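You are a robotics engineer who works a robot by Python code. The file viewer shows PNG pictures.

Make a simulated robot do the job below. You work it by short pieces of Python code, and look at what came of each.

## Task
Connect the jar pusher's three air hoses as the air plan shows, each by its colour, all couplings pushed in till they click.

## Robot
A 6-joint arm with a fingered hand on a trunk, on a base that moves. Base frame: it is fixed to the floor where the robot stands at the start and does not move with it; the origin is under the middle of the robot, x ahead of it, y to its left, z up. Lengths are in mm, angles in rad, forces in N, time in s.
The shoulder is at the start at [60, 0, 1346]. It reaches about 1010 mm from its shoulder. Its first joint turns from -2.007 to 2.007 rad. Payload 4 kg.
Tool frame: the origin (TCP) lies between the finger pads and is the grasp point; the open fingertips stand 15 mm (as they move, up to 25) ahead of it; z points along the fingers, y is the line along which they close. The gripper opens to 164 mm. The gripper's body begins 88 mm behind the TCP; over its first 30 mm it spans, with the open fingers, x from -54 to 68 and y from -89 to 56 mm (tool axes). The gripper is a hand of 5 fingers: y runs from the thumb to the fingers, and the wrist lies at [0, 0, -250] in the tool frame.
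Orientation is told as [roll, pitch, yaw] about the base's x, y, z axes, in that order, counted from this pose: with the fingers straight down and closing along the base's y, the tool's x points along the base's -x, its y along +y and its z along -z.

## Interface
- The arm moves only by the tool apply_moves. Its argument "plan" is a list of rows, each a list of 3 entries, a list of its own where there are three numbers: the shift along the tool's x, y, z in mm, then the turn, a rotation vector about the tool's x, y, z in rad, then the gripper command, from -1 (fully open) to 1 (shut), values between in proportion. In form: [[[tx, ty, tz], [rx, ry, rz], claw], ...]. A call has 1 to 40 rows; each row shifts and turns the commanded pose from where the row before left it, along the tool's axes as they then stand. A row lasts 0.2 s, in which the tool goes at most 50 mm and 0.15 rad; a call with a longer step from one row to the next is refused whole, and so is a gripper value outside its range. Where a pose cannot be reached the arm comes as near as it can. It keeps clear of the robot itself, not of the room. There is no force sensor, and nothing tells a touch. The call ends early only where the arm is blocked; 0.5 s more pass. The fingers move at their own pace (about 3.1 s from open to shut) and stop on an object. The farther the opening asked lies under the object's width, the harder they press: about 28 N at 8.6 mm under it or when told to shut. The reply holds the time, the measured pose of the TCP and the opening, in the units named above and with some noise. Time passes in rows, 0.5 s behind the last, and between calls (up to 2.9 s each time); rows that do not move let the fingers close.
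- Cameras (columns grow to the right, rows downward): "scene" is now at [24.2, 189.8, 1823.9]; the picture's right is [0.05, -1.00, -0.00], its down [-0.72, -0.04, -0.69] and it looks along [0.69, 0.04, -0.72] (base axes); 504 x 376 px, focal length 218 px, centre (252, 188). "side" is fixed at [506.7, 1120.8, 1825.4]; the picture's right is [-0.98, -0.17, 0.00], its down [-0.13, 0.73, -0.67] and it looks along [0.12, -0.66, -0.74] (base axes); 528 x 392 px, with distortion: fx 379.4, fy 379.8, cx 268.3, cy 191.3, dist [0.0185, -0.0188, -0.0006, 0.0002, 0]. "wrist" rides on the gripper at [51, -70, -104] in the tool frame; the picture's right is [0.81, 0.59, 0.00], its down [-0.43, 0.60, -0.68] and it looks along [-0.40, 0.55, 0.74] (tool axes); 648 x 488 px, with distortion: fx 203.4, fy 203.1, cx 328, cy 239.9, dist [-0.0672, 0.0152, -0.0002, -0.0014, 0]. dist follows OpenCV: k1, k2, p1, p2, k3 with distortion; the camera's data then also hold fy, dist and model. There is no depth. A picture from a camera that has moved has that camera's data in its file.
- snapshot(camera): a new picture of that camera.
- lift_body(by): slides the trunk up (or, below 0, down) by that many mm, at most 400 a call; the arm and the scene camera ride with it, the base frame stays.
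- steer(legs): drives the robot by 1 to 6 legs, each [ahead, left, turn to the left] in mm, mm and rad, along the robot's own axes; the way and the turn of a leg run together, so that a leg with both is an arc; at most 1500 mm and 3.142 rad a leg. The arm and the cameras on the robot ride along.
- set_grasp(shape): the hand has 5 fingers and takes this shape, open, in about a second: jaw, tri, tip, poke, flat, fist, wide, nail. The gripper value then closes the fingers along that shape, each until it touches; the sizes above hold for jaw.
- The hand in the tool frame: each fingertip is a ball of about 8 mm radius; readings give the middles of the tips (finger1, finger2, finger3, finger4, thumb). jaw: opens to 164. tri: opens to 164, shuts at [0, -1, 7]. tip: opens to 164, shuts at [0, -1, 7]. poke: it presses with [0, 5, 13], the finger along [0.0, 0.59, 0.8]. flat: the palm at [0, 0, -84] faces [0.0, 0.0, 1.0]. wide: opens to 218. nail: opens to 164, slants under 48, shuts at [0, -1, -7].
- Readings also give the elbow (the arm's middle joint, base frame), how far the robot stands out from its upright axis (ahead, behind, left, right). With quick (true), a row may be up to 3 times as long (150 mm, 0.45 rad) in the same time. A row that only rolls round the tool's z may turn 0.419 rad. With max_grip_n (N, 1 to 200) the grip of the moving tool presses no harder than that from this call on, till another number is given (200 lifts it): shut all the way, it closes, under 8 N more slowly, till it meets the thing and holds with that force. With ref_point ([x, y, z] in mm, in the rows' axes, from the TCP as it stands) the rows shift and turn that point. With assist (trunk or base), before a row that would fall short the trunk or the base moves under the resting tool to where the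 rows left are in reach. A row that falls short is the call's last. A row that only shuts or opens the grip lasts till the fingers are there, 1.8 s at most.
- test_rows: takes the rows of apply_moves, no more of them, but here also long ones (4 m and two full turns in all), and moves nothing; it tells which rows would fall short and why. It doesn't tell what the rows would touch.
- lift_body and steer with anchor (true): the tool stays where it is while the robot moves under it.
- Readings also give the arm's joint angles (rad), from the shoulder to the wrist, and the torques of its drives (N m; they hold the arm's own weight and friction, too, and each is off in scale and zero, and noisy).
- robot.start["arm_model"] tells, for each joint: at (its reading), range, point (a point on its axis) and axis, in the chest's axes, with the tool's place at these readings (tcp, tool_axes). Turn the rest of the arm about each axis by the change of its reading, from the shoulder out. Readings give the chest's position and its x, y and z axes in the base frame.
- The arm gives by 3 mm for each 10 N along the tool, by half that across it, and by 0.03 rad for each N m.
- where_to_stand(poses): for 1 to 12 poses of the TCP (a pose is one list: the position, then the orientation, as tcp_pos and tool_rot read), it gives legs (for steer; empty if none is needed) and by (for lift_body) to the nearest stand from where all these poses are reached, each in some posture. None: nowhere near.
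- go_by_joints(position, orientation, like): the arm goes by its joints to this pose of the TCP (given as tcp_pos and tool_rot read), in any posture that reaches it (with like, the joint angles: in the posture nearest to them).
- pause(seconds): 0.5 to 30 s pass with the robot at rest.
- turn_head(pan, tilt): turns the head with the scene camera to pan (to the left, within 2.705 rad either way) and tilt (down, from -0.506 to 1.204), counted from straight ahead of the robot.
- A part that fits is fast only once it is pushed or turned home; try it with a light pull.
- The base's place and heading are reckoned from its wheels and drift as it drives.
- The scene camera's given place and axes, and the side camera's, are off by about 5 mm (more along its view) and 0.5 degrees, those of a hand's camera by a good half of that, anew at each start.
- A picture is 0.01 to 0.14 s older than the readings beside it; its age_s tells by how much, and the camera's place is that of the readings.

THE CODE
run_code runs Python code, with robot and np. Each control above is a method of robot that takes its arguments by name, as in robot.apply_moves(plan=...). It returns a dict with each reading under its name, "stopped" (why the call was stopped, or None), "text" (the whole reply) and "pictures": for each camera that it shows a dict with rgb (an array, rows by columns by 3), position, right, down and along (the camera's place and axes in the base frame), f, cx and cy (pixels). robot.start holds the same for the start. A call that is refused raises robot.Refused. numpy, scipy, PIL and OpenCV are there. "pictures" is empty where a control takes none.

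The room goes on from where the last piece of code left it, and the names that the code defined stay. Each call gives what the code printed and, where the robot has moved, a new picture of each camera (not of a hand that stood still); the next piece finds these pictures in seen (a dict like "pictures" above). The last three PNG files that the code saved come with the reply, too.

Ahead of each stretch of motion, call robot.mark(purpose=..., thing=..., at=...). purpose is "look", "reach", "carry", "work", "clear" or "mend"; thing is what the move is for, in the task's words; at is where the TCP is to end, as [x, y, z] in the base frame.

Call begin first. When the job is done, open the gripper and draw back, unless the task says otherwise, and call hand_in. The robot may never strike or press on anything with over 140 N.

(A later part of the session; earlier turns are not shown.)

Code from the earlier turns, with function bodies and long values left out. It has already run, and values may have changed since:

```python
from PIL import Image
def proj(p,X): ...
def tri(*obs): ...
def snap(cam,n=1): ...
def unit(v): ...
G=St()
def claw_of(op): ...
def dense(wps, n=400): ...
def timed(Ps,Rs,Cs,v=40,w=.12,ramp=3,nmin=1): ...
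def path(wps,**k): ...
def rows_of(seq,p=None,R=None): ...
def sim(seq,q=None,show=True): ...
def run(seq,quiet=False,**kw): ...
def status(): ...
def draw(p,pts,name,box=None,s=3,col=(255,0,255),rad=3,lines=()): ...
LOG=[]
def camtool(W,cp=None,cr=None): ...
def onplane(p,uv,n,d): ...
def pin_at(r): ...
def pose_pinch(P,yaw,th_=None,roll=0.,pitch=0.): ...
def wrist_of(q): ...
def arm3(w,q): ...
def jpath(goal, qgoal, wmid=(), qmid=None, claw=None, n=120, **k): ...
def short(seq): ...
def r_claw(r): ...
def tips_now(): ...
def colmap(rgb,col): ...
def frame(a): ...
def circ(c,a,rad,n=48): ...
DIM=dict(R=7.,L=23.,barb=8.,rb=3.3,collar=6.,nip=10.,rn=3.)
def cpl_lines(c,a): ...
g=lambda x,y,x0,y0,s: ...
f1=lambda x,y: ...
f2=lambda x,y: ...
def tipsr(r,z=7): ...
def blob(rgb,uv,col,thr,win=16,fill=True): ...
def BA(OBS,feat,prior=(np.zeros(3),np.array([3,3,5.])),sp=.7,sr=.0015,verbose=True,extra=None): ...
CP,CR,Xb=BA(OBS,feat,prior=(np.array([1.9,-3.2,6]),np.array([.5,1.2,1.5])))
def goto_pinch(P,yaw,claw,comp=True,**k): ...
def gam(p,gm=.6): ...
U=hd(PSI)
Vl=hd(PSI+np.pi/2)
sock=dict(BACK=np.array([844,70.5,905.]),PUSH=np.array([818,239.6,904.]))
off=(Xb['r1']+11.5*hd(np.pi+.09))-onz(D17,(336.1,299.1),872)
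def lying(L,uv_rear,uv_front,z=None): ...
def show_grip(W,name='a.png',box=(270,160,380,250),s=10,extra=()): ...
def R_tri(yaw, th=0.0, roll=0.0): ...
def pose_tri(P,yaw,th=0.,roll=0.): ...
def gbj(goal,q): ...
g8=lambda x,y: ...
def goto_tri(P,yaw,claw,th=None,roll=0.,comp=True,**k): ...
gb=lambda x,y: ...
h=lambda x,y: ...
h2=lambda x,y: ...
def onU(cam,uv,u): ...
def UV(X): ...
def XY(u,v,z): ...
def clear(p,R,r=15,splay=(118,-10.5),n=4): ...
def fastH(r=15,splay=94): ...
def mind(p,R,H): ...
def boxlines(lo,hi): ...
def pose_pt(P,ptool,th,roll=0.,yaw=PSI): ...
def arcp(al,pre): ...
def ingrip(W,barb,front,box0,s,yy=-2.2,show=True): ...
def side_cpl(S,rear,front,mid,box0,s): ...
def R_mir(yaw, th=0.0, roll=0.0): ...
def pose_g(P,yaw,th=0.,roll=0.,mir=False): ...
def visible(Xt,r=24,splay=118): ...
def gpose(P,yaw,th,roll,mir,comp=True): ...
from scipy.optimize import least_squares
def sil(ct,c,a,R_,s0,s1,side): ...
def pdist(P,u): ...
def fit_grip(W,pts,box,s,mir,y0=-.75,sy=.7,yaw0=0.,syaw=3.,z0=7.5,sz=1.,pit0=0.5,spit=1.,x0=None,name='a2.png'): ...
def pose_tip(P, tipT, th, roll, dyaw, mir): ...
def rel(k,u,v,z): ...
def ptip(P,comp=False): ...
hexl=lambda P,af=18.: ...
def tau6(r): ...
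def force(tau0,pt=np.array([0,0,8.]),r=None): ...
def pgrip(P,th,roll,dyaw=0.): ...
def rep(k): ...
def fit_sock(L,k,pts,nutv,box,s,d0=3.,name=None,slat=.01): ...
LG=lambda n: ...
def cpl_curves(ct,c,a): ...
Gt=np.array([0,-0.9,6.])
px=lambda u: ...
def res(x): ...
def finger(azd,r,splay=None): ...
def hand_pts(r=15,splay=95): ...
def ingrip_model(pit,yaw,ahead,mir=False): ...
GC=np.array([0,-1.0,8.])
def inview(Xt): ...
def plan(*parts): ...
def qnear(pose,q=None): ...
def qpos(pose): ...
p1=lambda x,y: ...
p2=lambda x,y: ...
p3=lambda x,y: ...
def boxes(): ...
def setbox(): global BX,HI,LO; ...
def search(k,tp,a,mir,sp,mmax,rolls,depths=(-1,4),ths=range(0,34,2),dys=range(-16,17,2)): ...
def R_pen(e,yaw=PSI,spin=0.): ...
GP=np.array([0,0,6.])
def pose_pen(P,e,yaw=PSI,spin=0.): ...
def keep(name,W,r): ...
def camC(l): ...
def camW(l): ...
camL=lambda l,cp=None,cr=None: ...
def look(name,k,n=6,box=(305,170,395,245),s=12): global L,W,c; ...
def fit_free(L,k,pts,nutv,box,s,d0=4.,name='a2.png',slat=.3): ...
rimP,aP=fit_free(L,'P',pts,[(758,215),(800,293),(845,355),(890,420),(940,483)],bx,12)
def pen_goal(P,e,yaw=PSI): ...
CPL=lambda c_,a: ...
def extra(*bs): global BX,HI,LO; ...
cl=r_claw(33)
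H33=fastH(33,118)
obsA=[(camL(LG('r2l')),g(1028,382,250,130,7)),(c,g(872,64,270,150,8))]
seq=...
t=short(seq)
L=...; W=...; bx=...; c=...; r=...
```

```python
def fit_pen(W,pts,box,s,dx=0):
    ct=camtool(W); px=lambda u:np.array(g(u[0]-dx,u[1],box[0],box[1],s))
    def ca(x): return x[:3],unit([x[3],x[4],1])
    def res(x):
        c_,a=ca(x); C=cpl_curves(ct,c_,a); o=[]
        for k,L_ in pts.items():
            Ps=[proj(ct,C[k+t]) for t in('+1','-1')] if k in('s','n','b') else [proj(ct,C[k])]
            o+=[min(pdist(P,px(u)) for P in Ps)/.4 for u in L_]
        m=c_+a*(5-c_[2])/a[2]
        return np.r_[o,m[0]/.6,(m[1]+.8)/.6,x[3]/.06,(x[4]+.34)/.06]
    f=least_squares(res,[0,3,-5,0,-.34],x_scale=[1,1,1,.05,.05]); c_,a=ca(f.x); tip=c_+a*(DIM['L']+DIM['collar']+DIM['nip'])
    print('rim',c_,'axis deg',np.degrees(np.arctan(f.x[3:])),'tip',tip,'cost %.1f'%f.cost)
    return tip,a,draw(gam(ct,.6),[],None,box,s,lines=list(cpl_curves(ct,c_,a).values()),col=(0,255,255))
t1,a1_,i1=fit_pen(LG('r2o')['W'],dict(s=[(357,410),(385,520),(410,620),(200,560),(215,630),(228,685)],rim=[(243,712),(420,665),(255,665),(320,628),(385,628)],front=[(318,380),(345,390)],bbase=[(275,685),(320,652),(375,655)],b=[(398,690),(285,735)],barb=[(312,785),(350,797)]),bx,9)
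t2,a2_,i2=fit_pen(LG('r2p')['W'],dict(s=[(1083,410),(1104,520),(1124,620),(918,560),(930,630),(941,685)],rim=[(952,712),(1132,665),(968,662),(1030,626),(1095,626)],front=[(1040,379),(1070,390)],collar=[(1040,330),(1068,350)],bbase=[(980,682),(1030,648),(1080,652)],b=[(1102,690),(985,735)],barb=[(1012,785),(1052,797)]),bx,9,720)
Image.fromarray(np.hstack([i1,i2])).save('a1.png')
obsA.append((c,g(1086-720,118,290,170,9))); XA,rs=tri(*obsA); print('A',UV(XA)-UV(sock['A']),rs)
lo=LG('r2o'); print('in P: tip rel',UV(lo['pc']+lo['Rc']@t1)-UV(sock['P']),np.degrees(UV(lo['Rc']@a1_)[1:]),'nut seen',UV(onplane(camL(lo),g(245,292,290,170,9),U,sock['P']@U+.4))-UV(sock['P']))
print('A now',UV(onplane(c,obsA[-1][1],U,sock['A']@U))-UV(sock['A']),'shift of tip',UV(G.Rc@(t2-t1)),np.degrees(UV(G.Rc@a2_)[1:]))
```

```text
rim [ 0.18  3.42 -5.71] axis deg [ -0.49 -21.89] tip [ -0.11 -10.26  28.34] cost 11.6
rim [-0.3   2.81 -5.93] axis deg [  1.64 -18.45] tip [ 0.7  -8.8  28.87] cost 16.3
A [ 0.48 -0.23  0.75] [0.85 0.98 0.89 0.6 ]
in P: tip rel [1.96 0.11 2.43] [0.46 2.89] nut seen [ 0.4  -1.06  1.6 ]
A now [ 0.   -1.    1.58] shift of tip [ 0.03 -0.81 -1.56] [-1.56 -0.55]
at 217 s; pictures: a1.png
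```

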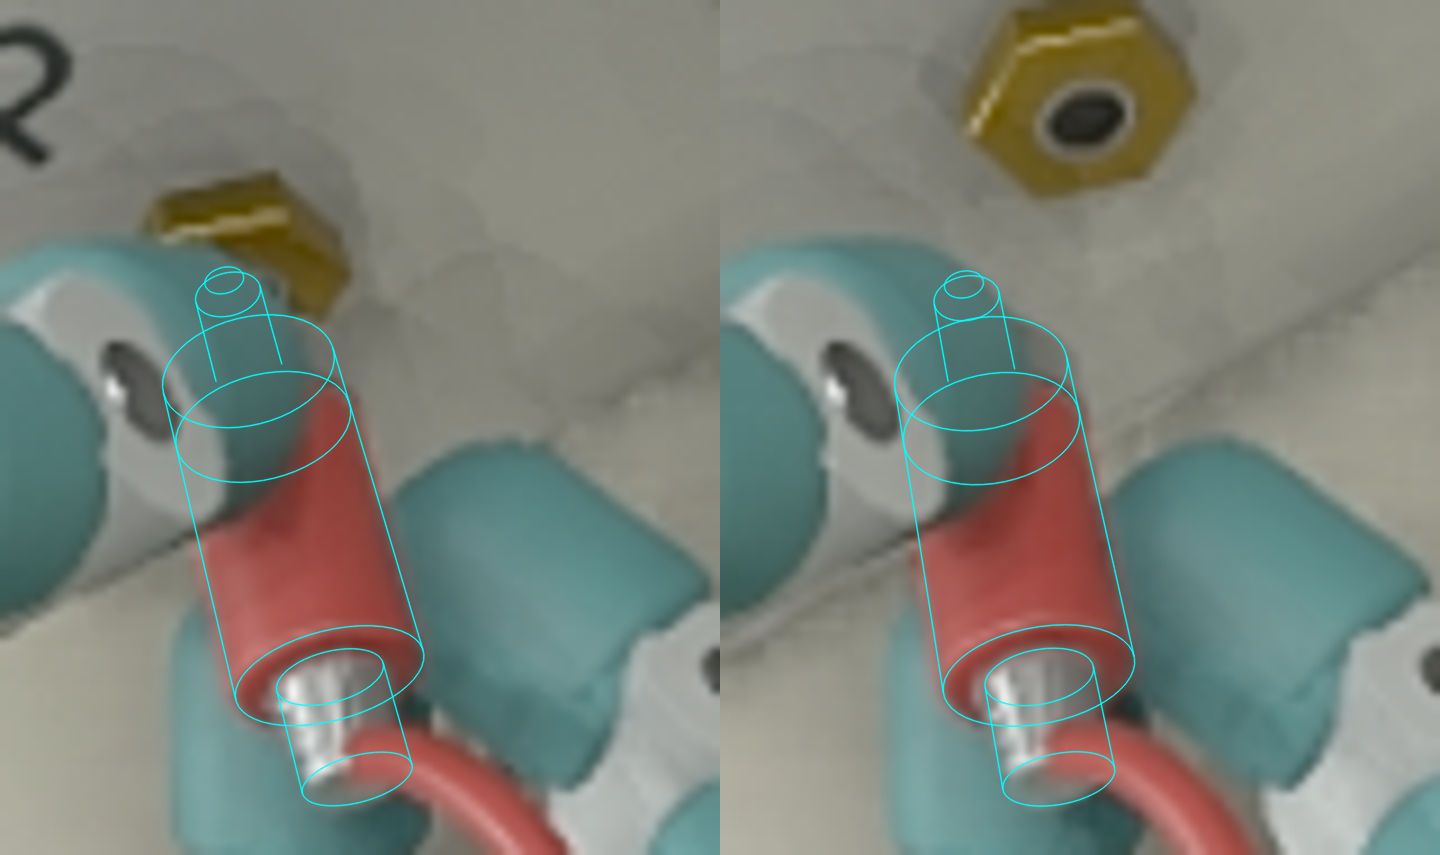

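```python
tau0=tau6(G.r); oA=(0.3,1.1); pa=lambda u:(*pen_goal(rel('A',u,*oA),19),G.claw)
seq=path([(*pen_goal(rel('A',-30,4,1),19),G.claw),pa(-27.5)],v=7,ramp=1)+[pa(u) for u in(-25.5,-23.5,-21,-18.5)]
robot.mark(purpose="work",thing="red hose coupling into valve A",at=[float(x) for x in seq[-1][0]])
r=run(seq); W=snap('wrist',6); keep('r2q',W,r); L=LOG[-1]; c=camL(L); print('F',force(tau0,GP)[0])
draw(gam(c,.6),[],'a1.png',bx,10,lines=[hexl(sock['A'],16)],col=(0,255,255))
Sd=snap('side',8); draw(gam(Sd,.6),[],'a2.png',(200,210,260,260),16); None
```

```text
t 219.2 p [750.5 476.3 909.4] err [-2.  -0.9  3.8] rot err mrad [-0.7  4.1 -4.8] open 14.5
 tips [[99.6, -32.4, -0.2], [6.2, 9.8, 5.2], [-6.9, 10.2, 5.3], [-89.3, -29.2, 4.7], [0.5, -13.2, 5.2]]
 q [-0.965, 0.846, 0.0, 2.295, -2.335, 1.237, 0.005] tau [1.57, -21.33, 0.81, -2.53, -0.08, 1.25, -0.2]
F [ 6.59  0.55 -2.28]
at 219 s; pictures: scene, wrist, side, a1.png, a2.png
```

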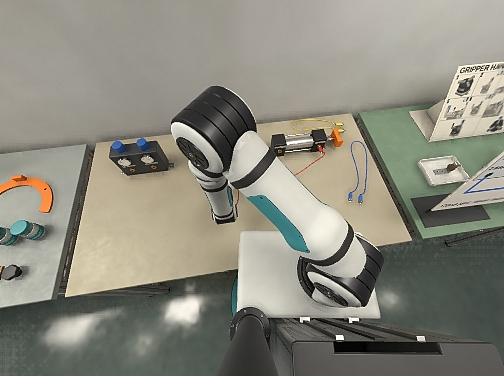

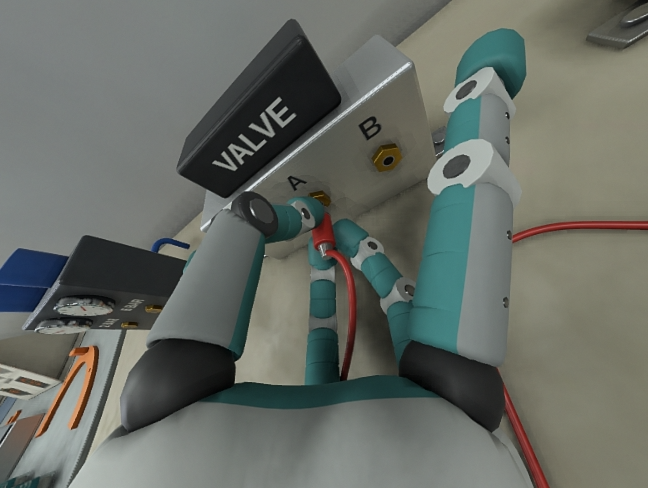

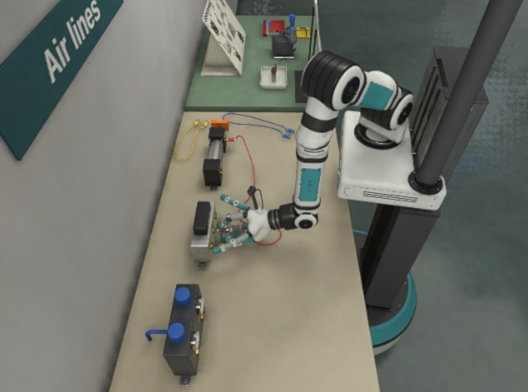

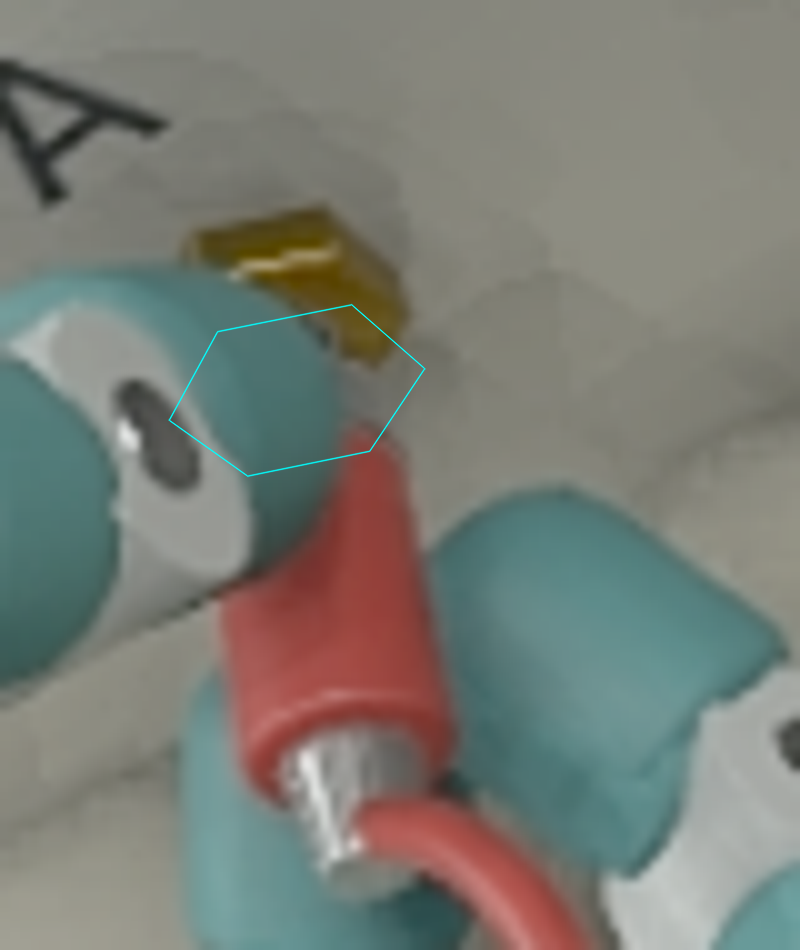

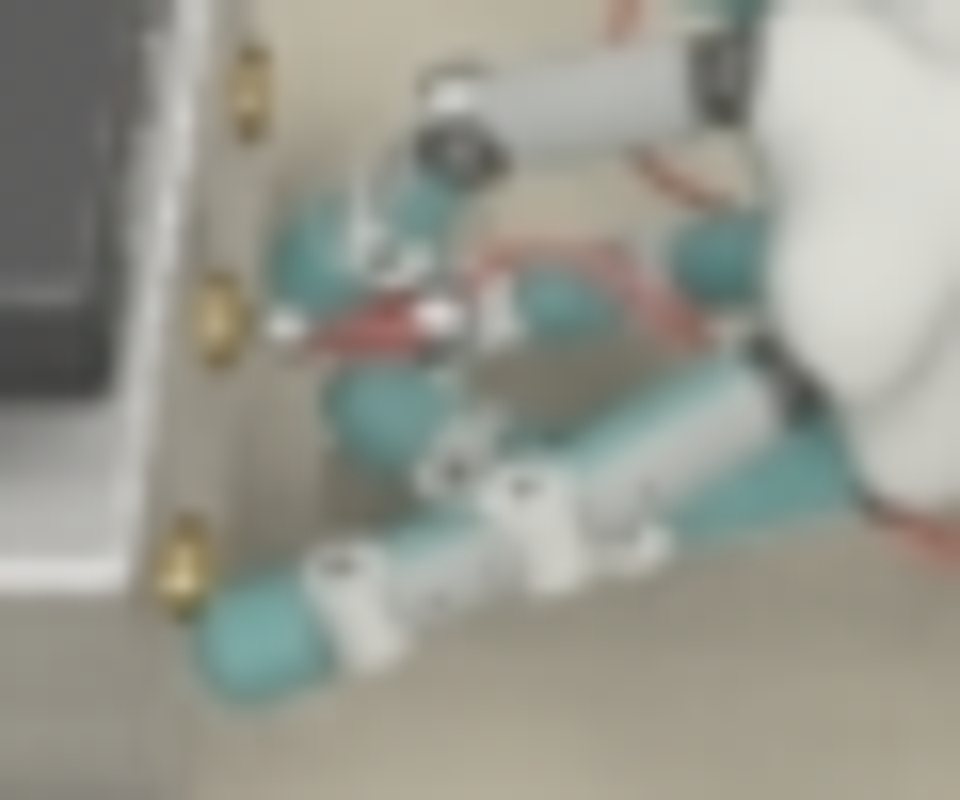

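```python
oA=(0.2,1.4)
seq=[pa(u) for u in(-16.5,-14,-11.5)]
robot.mark(purpose="work",thing="red hose coupling into valve A",at=[float(x) for x in seq[-1][0]])
r=run(seq,max_grip_n=24); W=snap('wrist',6); keep('r2r',W,r); L=LOG[-1]; c=camL(L); print('F',force(tau0,GP)[0])
draw(gam(c,.6),[],'a1.png',bx,10,lines=[hexl(sock['A'],16)],col=(0,255,255))
Sd=snap('side',8); draw(gam(Sd,.6),[],'a2.png',(200,210,260,260),16); None
```

```text
t 220.0 p [755.7 476.6 909. ] err [-3.8 -1.6  3.1] rot err mrad [-2.8  4.8 -3.8] open 14.6
 tips [[99.6, -32.4, -0.2], [7.0, 9.6, 4.5], [-6.9, 10.2, 5.3], [-89.3, -29.2, 4.7], [0.2, -12.3, 4.1]]
 q [-0.953, 0.845, 0.0, 2.288, -2.346, 1.229, -0.003] tau [3.21, -22.65, 0.76, -4.63, -0.01, 1.89, -0.25]
F [12.77  0.23 -1.81]
at 220 s; pictures: scene, wrist, side, a1.png, a2.png
```

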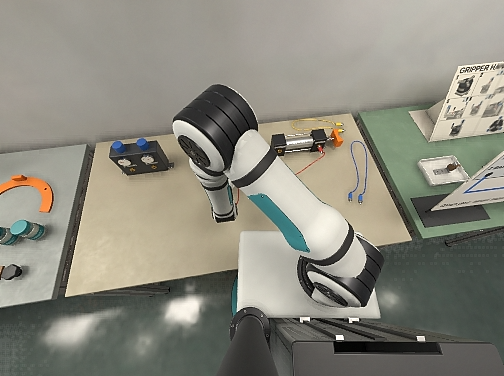

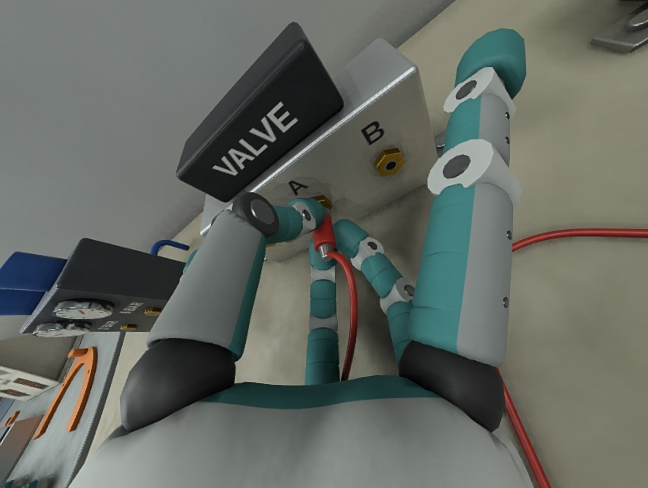

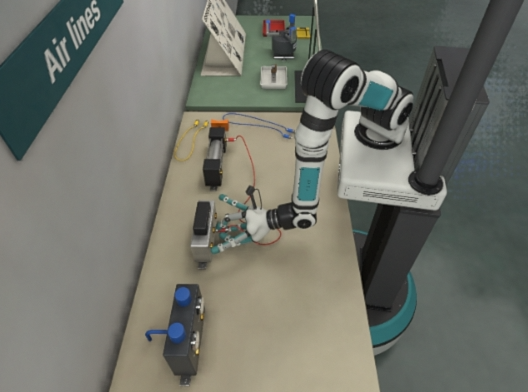

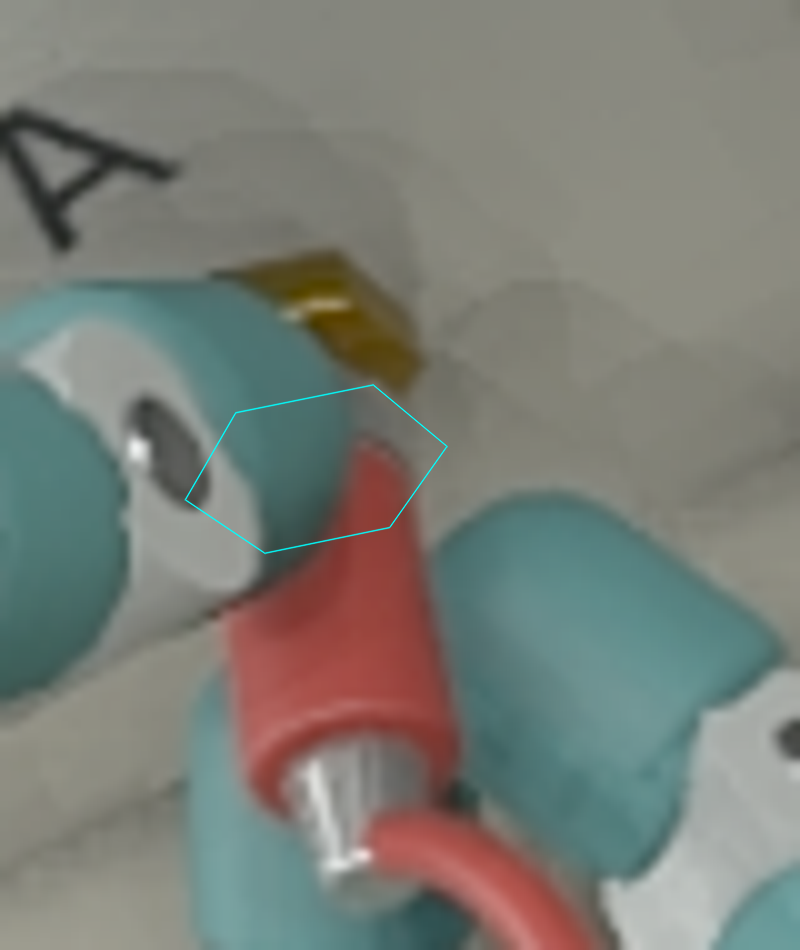

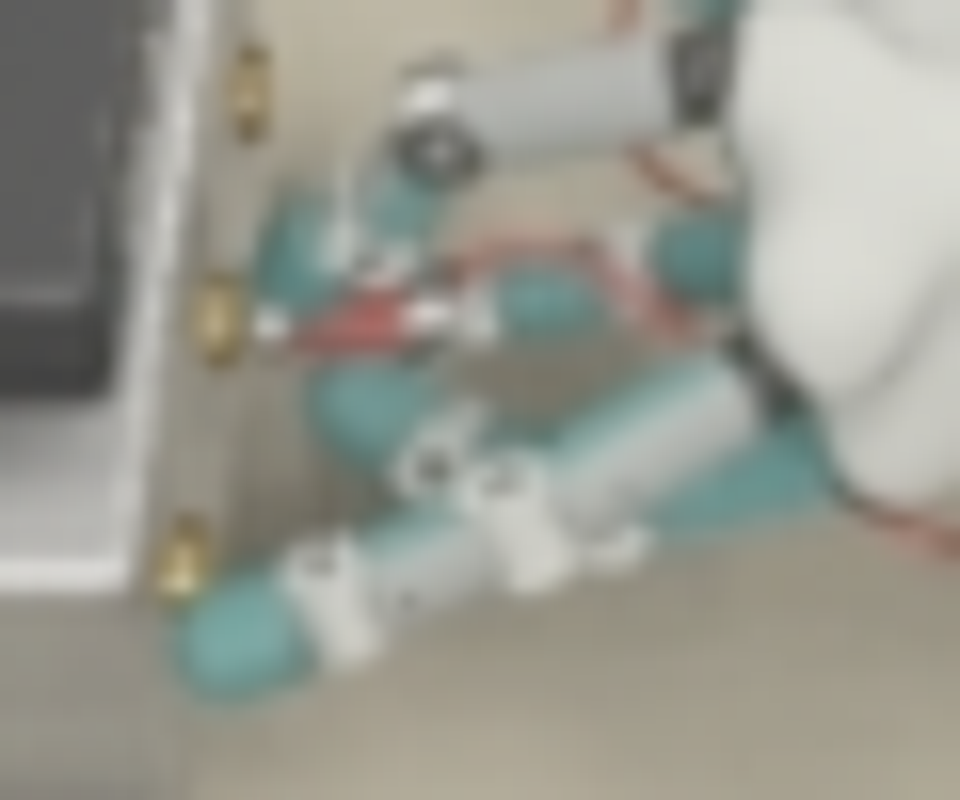

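```python
seq=[pa(u) for u in(-9.5,-7.5,-5.5)]
robot.mark(purpose="work",thing="red hose coupling into valve A",at=[float(x) for x in seq[-1][0]])
r=run(seq); W=snap('wrist',6); keep('r2s',W,r); L=LOG[-1]; c=camL(L); print('F',force(tau0,GP)[0])
draw(gam(c,.6),[],'a1.png',bx,10)
Sd=snap('side',8); draw(gam(Sd,.6),[],'a2.png',(200,210,260,260),16); None
```

```text
t 220.8 p [760.7 477.5 906.9] err [-4.7 -1.7  1. ] rot err mrad [-4.3  7.6 -1.8] open 14.8
 tips [[99.6, -32.4, -0.2], [7.0, 9.6, 4.5], [-6.9, 10.1, 4.5], [-89.3, -29.2, 4.7], [0.2, -12.3, 4.1]]
 q [-0.941, 0.845, 0.0, 2.279, -2.356, 1.22, -0.012] tau [3.93, -24.18, 0.9, -5.98, 0.26, 2.6, -0.19]
F [15.51 -0.7   0.21]
at 221 s; pictures: scene, wrist, side, a1.png, a2.png
```

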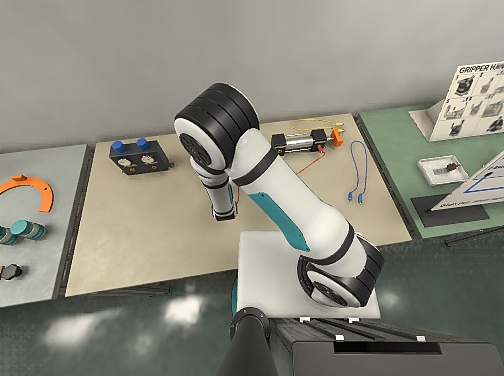

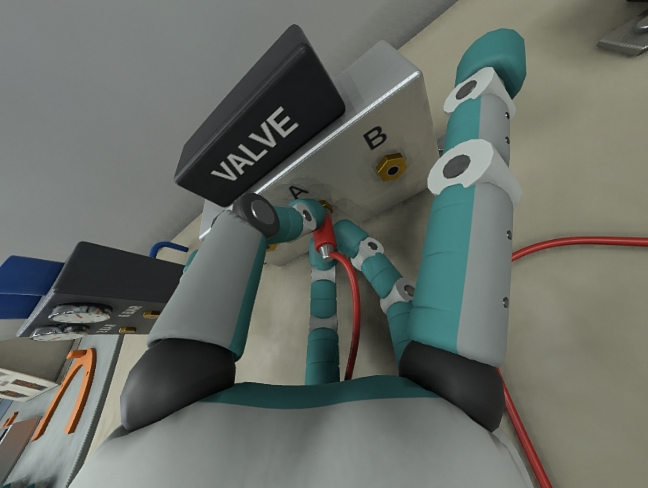

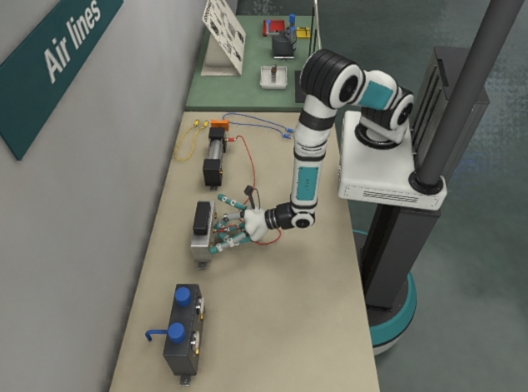

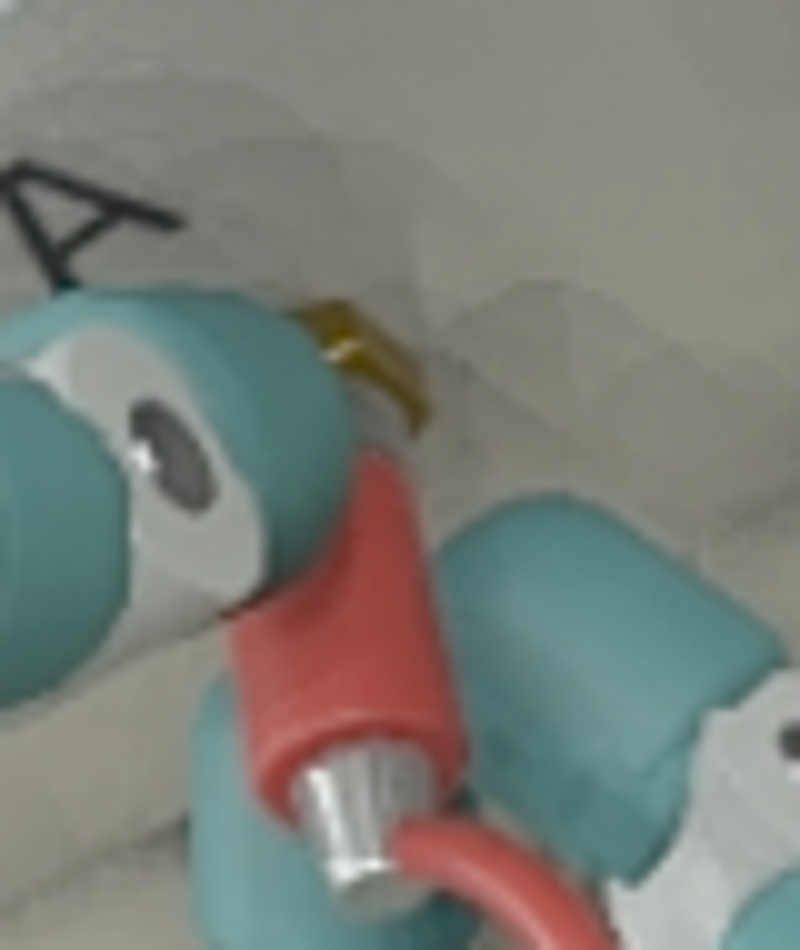

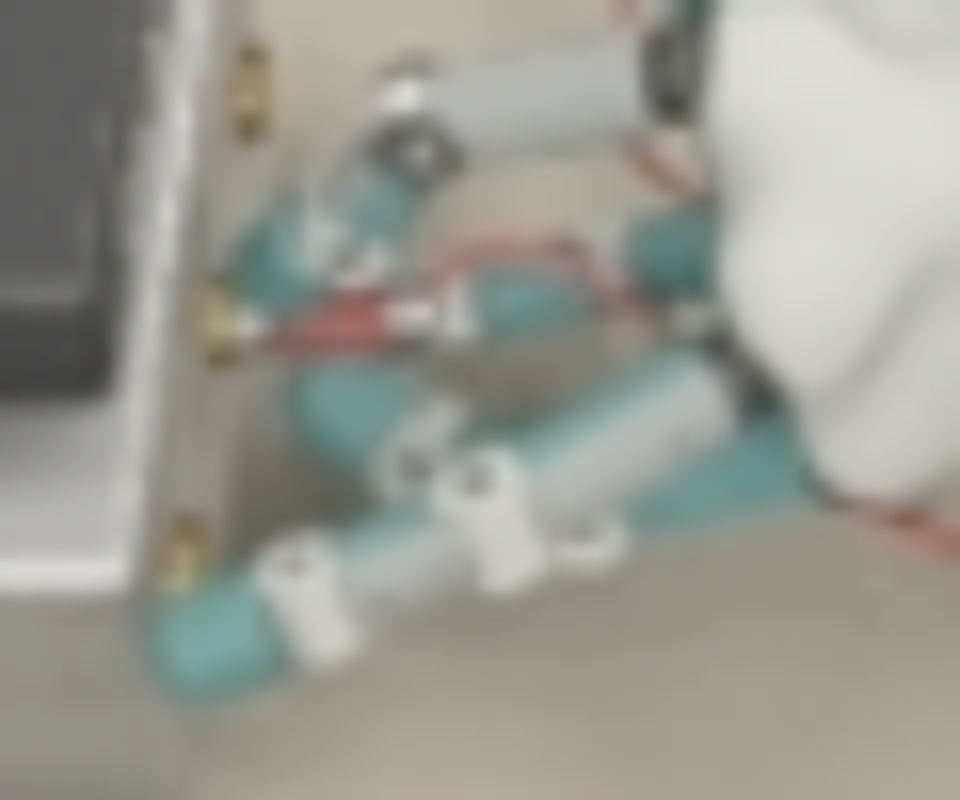

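```python
import inspect
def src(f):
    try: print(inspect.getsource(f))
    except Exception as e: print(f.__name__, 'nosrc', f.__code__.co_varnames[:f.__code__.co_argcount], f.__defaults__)
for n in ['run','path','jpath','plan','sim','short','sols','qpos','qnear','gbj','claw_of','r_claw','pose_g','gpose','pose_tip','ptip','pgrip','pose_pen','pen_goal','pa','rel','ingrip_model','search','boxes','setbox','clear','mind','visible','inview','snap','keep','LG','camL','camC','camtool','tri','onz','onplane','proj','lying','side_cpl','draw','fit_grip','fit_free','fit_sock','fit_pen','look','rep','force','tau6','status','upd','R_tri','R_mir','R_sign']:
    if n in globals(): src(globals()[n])
print(G.p,G.pc,G.q,G.claw)
print(sock)
print(list(LOG.keys())[-20:])
```

```text
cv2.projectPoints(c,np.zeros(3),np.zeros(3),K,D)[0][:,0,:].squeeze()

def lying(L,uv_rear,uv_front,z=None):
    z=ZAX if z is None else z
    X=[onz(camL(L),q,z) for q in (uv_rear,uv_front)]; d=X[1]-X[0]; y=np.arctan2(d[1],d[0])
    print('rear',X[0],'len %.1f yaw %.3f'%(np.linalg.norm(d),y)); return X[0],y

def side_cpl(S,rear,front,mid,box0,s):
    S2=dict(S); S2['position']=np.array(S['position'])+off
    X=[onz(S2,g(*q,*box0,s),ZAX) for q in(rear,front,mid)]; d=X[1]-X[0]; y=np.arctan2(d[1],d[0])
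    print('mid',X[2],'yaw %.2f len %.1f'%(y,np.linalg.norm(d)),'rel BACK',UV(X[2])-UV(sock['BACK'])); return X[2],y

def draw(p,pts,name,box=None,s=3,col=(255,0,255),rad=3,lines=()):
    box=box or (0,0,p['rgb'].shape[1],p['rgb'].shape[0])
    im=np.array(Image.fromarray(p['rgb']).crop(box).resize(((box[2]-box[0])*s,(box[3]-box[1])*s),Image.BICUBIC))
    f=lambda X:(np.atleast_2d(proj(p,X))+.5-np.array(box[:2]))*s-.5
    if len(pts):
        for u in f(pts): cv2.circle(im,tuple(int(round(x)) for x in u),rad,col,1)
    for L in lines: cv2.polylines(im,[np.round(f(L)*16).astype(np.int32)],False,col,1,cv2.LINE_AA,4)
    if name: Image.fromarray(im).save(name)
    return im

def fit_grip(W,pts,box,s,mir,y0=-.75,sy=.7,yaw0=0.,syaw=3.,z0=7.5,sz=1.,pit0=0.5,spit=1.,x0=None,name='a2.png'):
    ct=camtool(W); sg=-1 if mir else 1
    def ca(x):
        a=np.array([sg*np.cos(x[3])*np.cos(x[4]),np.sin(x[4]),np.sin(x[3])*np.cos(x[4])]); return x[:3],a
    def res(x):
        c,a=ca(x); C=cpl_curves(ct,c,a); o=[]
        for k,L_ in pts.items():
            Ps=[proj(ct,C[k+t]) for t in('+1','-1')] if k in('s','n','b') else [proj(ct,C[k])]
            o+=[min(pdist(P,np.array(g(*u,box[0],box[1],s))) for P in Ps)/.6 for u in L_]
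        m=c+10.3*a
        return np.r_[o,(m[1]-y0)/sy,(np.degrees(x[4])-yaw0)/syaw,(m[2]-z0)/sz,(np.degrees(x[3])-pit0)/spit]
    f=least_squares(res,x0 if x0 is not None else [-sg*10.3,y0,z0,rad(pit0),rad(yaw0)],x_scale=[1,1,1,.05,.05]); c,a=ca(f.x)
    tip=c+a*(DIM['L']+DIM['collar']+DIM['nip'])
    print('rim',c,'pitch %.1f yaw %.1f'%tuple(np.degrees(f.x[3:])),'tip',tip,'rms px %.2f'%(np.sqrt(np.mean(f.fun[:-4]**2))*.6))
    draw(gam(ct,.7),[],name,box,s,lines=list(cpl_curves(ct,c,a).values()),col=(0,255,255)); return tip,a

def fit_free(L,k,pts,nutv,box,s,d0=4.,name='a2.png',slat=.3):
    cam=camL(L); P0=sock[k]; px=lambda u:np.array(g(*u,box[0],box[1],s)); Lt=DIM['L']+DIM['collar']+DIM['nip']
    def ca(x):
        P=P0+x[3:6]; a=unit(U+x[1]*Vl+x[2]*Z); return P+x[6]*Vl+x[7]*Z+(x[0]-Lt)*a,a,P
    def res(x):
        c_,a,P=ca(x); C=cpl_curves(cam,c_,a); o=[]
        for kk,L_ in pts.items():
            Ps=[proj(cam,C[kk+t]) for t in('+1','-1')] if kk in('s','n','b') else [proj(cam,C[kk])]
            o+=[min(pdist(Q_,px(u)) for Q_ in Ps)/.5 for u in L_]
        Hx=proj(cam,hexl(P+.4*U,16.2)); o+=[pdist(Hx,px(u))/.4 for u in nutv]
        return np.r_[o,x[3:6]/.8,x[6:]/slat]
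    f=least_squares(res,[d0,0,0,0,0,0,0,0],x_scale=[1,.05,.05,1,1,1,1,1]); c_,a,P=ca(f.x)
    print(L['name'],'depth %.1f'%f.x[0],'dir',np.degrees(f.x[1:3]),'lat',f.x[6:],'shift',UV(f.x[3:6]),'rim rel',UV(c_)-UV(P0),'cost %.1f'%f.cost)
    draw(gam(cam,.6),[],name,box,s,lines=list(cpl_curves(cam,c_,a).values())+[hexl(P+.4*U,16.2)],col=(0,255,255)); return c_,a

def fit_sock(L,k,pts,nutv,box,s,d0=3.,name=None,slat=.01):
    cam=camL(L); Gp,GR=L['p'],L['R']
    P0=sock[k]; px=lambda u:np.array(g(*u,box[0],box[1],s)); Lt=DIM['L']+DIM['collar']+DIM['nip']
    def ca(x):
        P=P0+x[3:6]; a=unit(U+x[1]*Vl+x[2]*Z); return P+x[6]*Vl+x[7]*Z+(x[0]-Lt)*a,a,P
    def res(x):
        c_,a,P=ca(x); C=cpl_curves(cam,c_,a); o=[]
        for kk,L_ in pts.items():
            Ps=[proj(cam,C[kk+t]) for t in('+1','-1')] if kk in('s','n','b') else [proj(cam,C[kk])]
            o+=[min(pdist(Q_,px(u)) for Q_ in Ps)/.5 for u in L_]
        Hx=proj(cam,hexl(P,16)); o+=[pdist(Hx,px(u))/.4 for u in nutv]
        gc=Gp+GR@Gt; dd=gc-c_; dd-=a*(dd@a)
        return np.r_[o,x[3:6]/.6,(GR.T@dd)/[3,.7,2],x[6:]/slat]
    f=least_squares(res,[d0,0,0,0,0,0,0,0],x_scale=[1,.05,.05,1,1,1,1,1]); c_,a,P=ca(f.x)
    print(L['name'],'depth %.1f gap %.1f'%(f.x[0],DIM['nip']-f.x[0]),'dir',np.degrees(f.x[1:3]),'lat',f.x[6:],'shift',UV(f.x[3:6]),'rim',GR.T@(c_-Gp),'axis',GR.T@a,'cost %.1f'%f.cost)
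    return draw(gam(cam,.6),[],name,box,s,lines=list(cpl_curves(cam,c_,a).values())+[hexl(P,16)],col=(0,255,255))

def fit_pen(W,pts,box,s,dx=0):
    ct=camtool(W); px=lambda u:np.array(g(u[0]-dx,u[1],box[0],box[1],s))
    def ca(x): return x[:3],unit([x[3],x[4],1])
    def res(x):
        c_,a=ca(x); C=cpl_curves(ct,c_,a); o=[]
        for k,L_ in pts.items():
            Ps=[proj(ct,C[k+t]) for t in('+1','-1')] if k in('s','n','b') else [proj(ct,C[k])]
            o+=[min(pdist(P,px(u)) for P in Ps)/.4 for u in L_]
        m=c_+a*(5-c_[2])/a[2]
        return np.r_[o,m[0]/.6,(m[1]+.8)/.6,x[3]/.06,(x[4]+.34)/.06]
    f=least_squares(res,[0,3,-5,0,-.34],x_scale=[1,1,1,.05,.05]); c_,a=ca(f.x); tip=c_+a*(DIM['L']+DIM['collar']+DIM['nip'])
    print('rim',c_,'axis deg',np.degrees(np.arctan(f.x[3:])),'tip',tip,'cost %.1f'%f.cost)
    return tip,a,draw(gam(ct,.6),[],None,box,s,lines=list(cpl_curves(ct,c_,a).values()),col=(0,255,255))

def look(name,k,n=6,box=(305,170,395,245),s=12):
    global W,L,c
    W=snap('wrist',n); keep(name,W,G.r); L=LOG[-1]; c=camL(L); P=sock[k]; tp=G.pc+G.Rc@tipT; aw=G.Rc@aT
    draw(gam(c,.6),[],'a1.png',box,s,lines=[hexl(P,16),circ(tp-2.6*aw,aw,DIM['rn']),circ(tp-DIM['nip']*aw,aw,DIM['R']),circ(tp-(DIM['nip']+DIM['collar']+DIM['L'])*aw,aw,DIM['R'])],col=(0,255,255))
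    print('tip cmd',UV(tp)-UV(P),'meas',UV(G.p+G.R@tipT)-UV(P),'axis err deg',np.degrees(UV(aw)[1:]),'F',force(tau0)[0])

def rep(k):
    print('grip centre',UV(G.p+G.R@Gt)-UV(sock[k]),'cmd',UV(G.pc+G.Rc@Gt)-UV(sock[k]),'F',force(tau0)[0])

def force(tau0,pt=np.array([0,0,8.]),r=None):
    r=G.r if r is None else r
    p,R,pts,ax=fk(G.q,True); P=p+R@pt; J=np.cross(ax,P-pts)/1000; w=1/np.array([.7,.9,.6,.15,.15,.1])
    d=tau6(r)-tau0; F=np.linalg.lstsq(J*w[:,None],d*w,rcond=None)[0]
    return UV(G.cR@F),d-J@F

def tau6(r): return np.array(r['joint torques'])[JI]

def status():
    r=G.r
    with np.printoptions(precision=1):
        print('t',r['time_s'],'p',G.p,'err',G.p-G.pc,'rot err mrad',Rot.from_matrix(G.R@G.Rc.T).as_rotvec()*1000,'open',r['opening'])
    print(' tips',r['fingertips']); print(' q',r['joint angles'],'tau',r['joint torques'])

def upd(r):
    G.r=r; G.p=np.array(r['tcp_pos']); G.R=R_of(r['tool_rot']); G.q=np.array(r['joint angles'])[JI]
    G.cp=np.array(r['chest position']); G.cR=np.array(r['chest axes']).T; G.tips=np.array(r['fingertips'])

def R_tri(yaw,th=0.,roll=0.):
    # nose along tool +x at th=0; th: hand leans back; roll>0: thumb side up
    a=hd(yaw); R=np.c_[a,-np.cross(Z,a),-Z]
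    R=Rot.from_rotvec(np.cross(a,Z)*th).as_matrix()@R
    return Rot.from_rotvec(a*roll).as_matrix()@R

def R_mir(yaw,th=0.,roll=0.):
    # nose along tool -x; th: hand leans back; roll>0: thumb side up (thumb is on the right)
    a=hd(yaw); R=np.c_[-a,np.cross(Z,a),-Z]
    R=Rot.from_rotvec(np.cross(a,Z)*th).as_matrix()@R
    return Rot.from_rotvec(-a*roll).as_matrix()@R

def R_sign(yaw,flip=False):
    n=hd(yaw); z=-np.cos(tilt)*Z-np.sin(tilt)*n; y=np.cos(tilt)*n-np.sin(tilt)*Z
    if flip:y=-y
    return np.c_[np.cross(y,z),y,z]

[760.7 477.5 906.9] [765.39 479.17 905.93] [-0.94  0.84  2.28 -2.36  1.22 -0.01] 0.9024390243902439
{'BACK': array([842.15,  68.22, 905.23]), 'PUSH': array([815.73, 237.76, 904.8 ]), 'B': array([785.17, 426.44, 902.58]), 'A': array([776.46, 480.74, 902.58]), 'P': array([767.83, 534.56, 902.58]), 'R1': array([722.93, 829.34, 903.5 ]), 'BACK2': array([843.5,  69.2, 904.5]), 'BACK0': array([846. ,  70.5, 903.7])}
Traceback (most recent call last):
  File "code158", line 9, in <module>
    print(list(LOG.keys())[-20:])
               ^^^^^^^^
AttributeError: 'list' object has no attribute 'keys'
at 221 s; pictures: none, as the robot has not moved
```

```python
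W=snap('wrist',4); Image.fromarray(gam(W,.7)['rgb']).resize((1296,976),Image.BICUBIC).save('a1.png')
S=snap('side',4); Image.fromarray(gam(S,.8)['rgb']).resize((1584,1176),Image.BICUBIC).save('a2.png')
C=snap('scene',4); Image.fromarray(gam(C,.8)['rgb']).resize((1512,1128),Image.BICUBIC).save('a3.png')
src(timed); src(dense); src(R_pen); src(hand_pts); print(GP,GC,Gt,oA,CP,off)
print(force(tau0,GP))
```

```text
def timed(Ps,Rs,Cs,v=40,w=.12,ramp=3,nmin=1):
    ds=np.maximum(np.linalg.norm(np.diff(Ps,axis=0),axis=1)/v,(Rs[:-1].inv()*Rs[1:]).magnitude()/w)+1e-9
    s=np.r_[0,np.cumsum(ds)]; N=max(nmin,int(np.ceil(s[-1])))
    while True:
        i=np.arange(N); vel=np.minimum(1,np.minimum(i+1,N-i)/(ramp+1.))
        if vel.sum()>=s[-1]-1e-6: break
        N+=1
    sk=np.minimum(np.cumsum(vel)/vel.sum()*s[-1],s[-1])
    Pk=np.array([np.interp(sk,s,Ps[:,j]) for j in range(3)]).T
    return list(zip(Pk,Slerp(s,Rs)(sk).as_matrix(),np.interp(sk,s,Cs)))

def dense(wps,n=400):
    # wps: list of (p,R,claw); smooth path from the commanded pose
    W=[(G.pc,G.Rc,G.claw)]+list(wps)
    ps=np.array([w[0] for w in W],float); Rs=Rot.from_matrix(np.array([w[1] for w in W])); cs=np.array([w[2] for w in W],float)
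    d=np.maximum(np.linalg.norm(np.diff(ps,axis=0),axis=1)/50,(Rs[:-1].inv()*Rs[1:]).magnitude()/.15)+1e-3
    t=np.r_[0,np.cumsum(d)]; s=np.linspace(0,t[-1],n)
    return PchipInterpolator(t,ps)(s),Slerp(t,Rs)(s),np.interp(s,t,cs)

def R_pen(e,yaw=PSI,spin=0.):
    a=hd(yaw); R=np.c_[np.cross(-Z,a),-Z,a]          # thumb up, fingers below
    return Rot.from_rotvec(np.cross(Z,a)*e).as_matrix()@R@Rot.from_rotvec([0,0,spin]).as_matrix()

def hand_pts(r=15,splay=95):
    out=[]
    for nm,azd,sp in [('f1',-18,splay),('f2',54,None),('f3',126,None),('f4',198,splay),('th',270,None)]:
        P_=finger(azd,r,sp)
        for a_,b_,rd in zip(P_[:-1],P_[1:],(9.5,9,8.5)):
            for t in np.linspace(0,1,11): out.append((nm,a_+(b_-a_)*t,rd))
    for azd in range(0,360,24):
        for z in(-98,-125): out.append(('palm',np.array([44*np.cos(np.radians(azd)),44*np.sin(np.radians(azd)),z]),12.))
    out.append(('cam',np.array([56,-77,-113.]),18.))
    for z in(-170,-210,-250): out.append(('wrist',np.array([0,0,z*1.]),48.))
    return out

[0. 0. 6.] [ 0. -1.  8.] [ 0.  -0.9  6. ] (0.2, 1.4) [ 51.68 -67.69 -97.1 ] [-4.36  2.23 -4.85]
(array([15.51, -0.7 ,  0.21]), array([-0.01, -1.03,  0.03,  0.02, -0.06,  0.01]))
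at 221 s; pictures: a1.png, a2.png, a3.png
```

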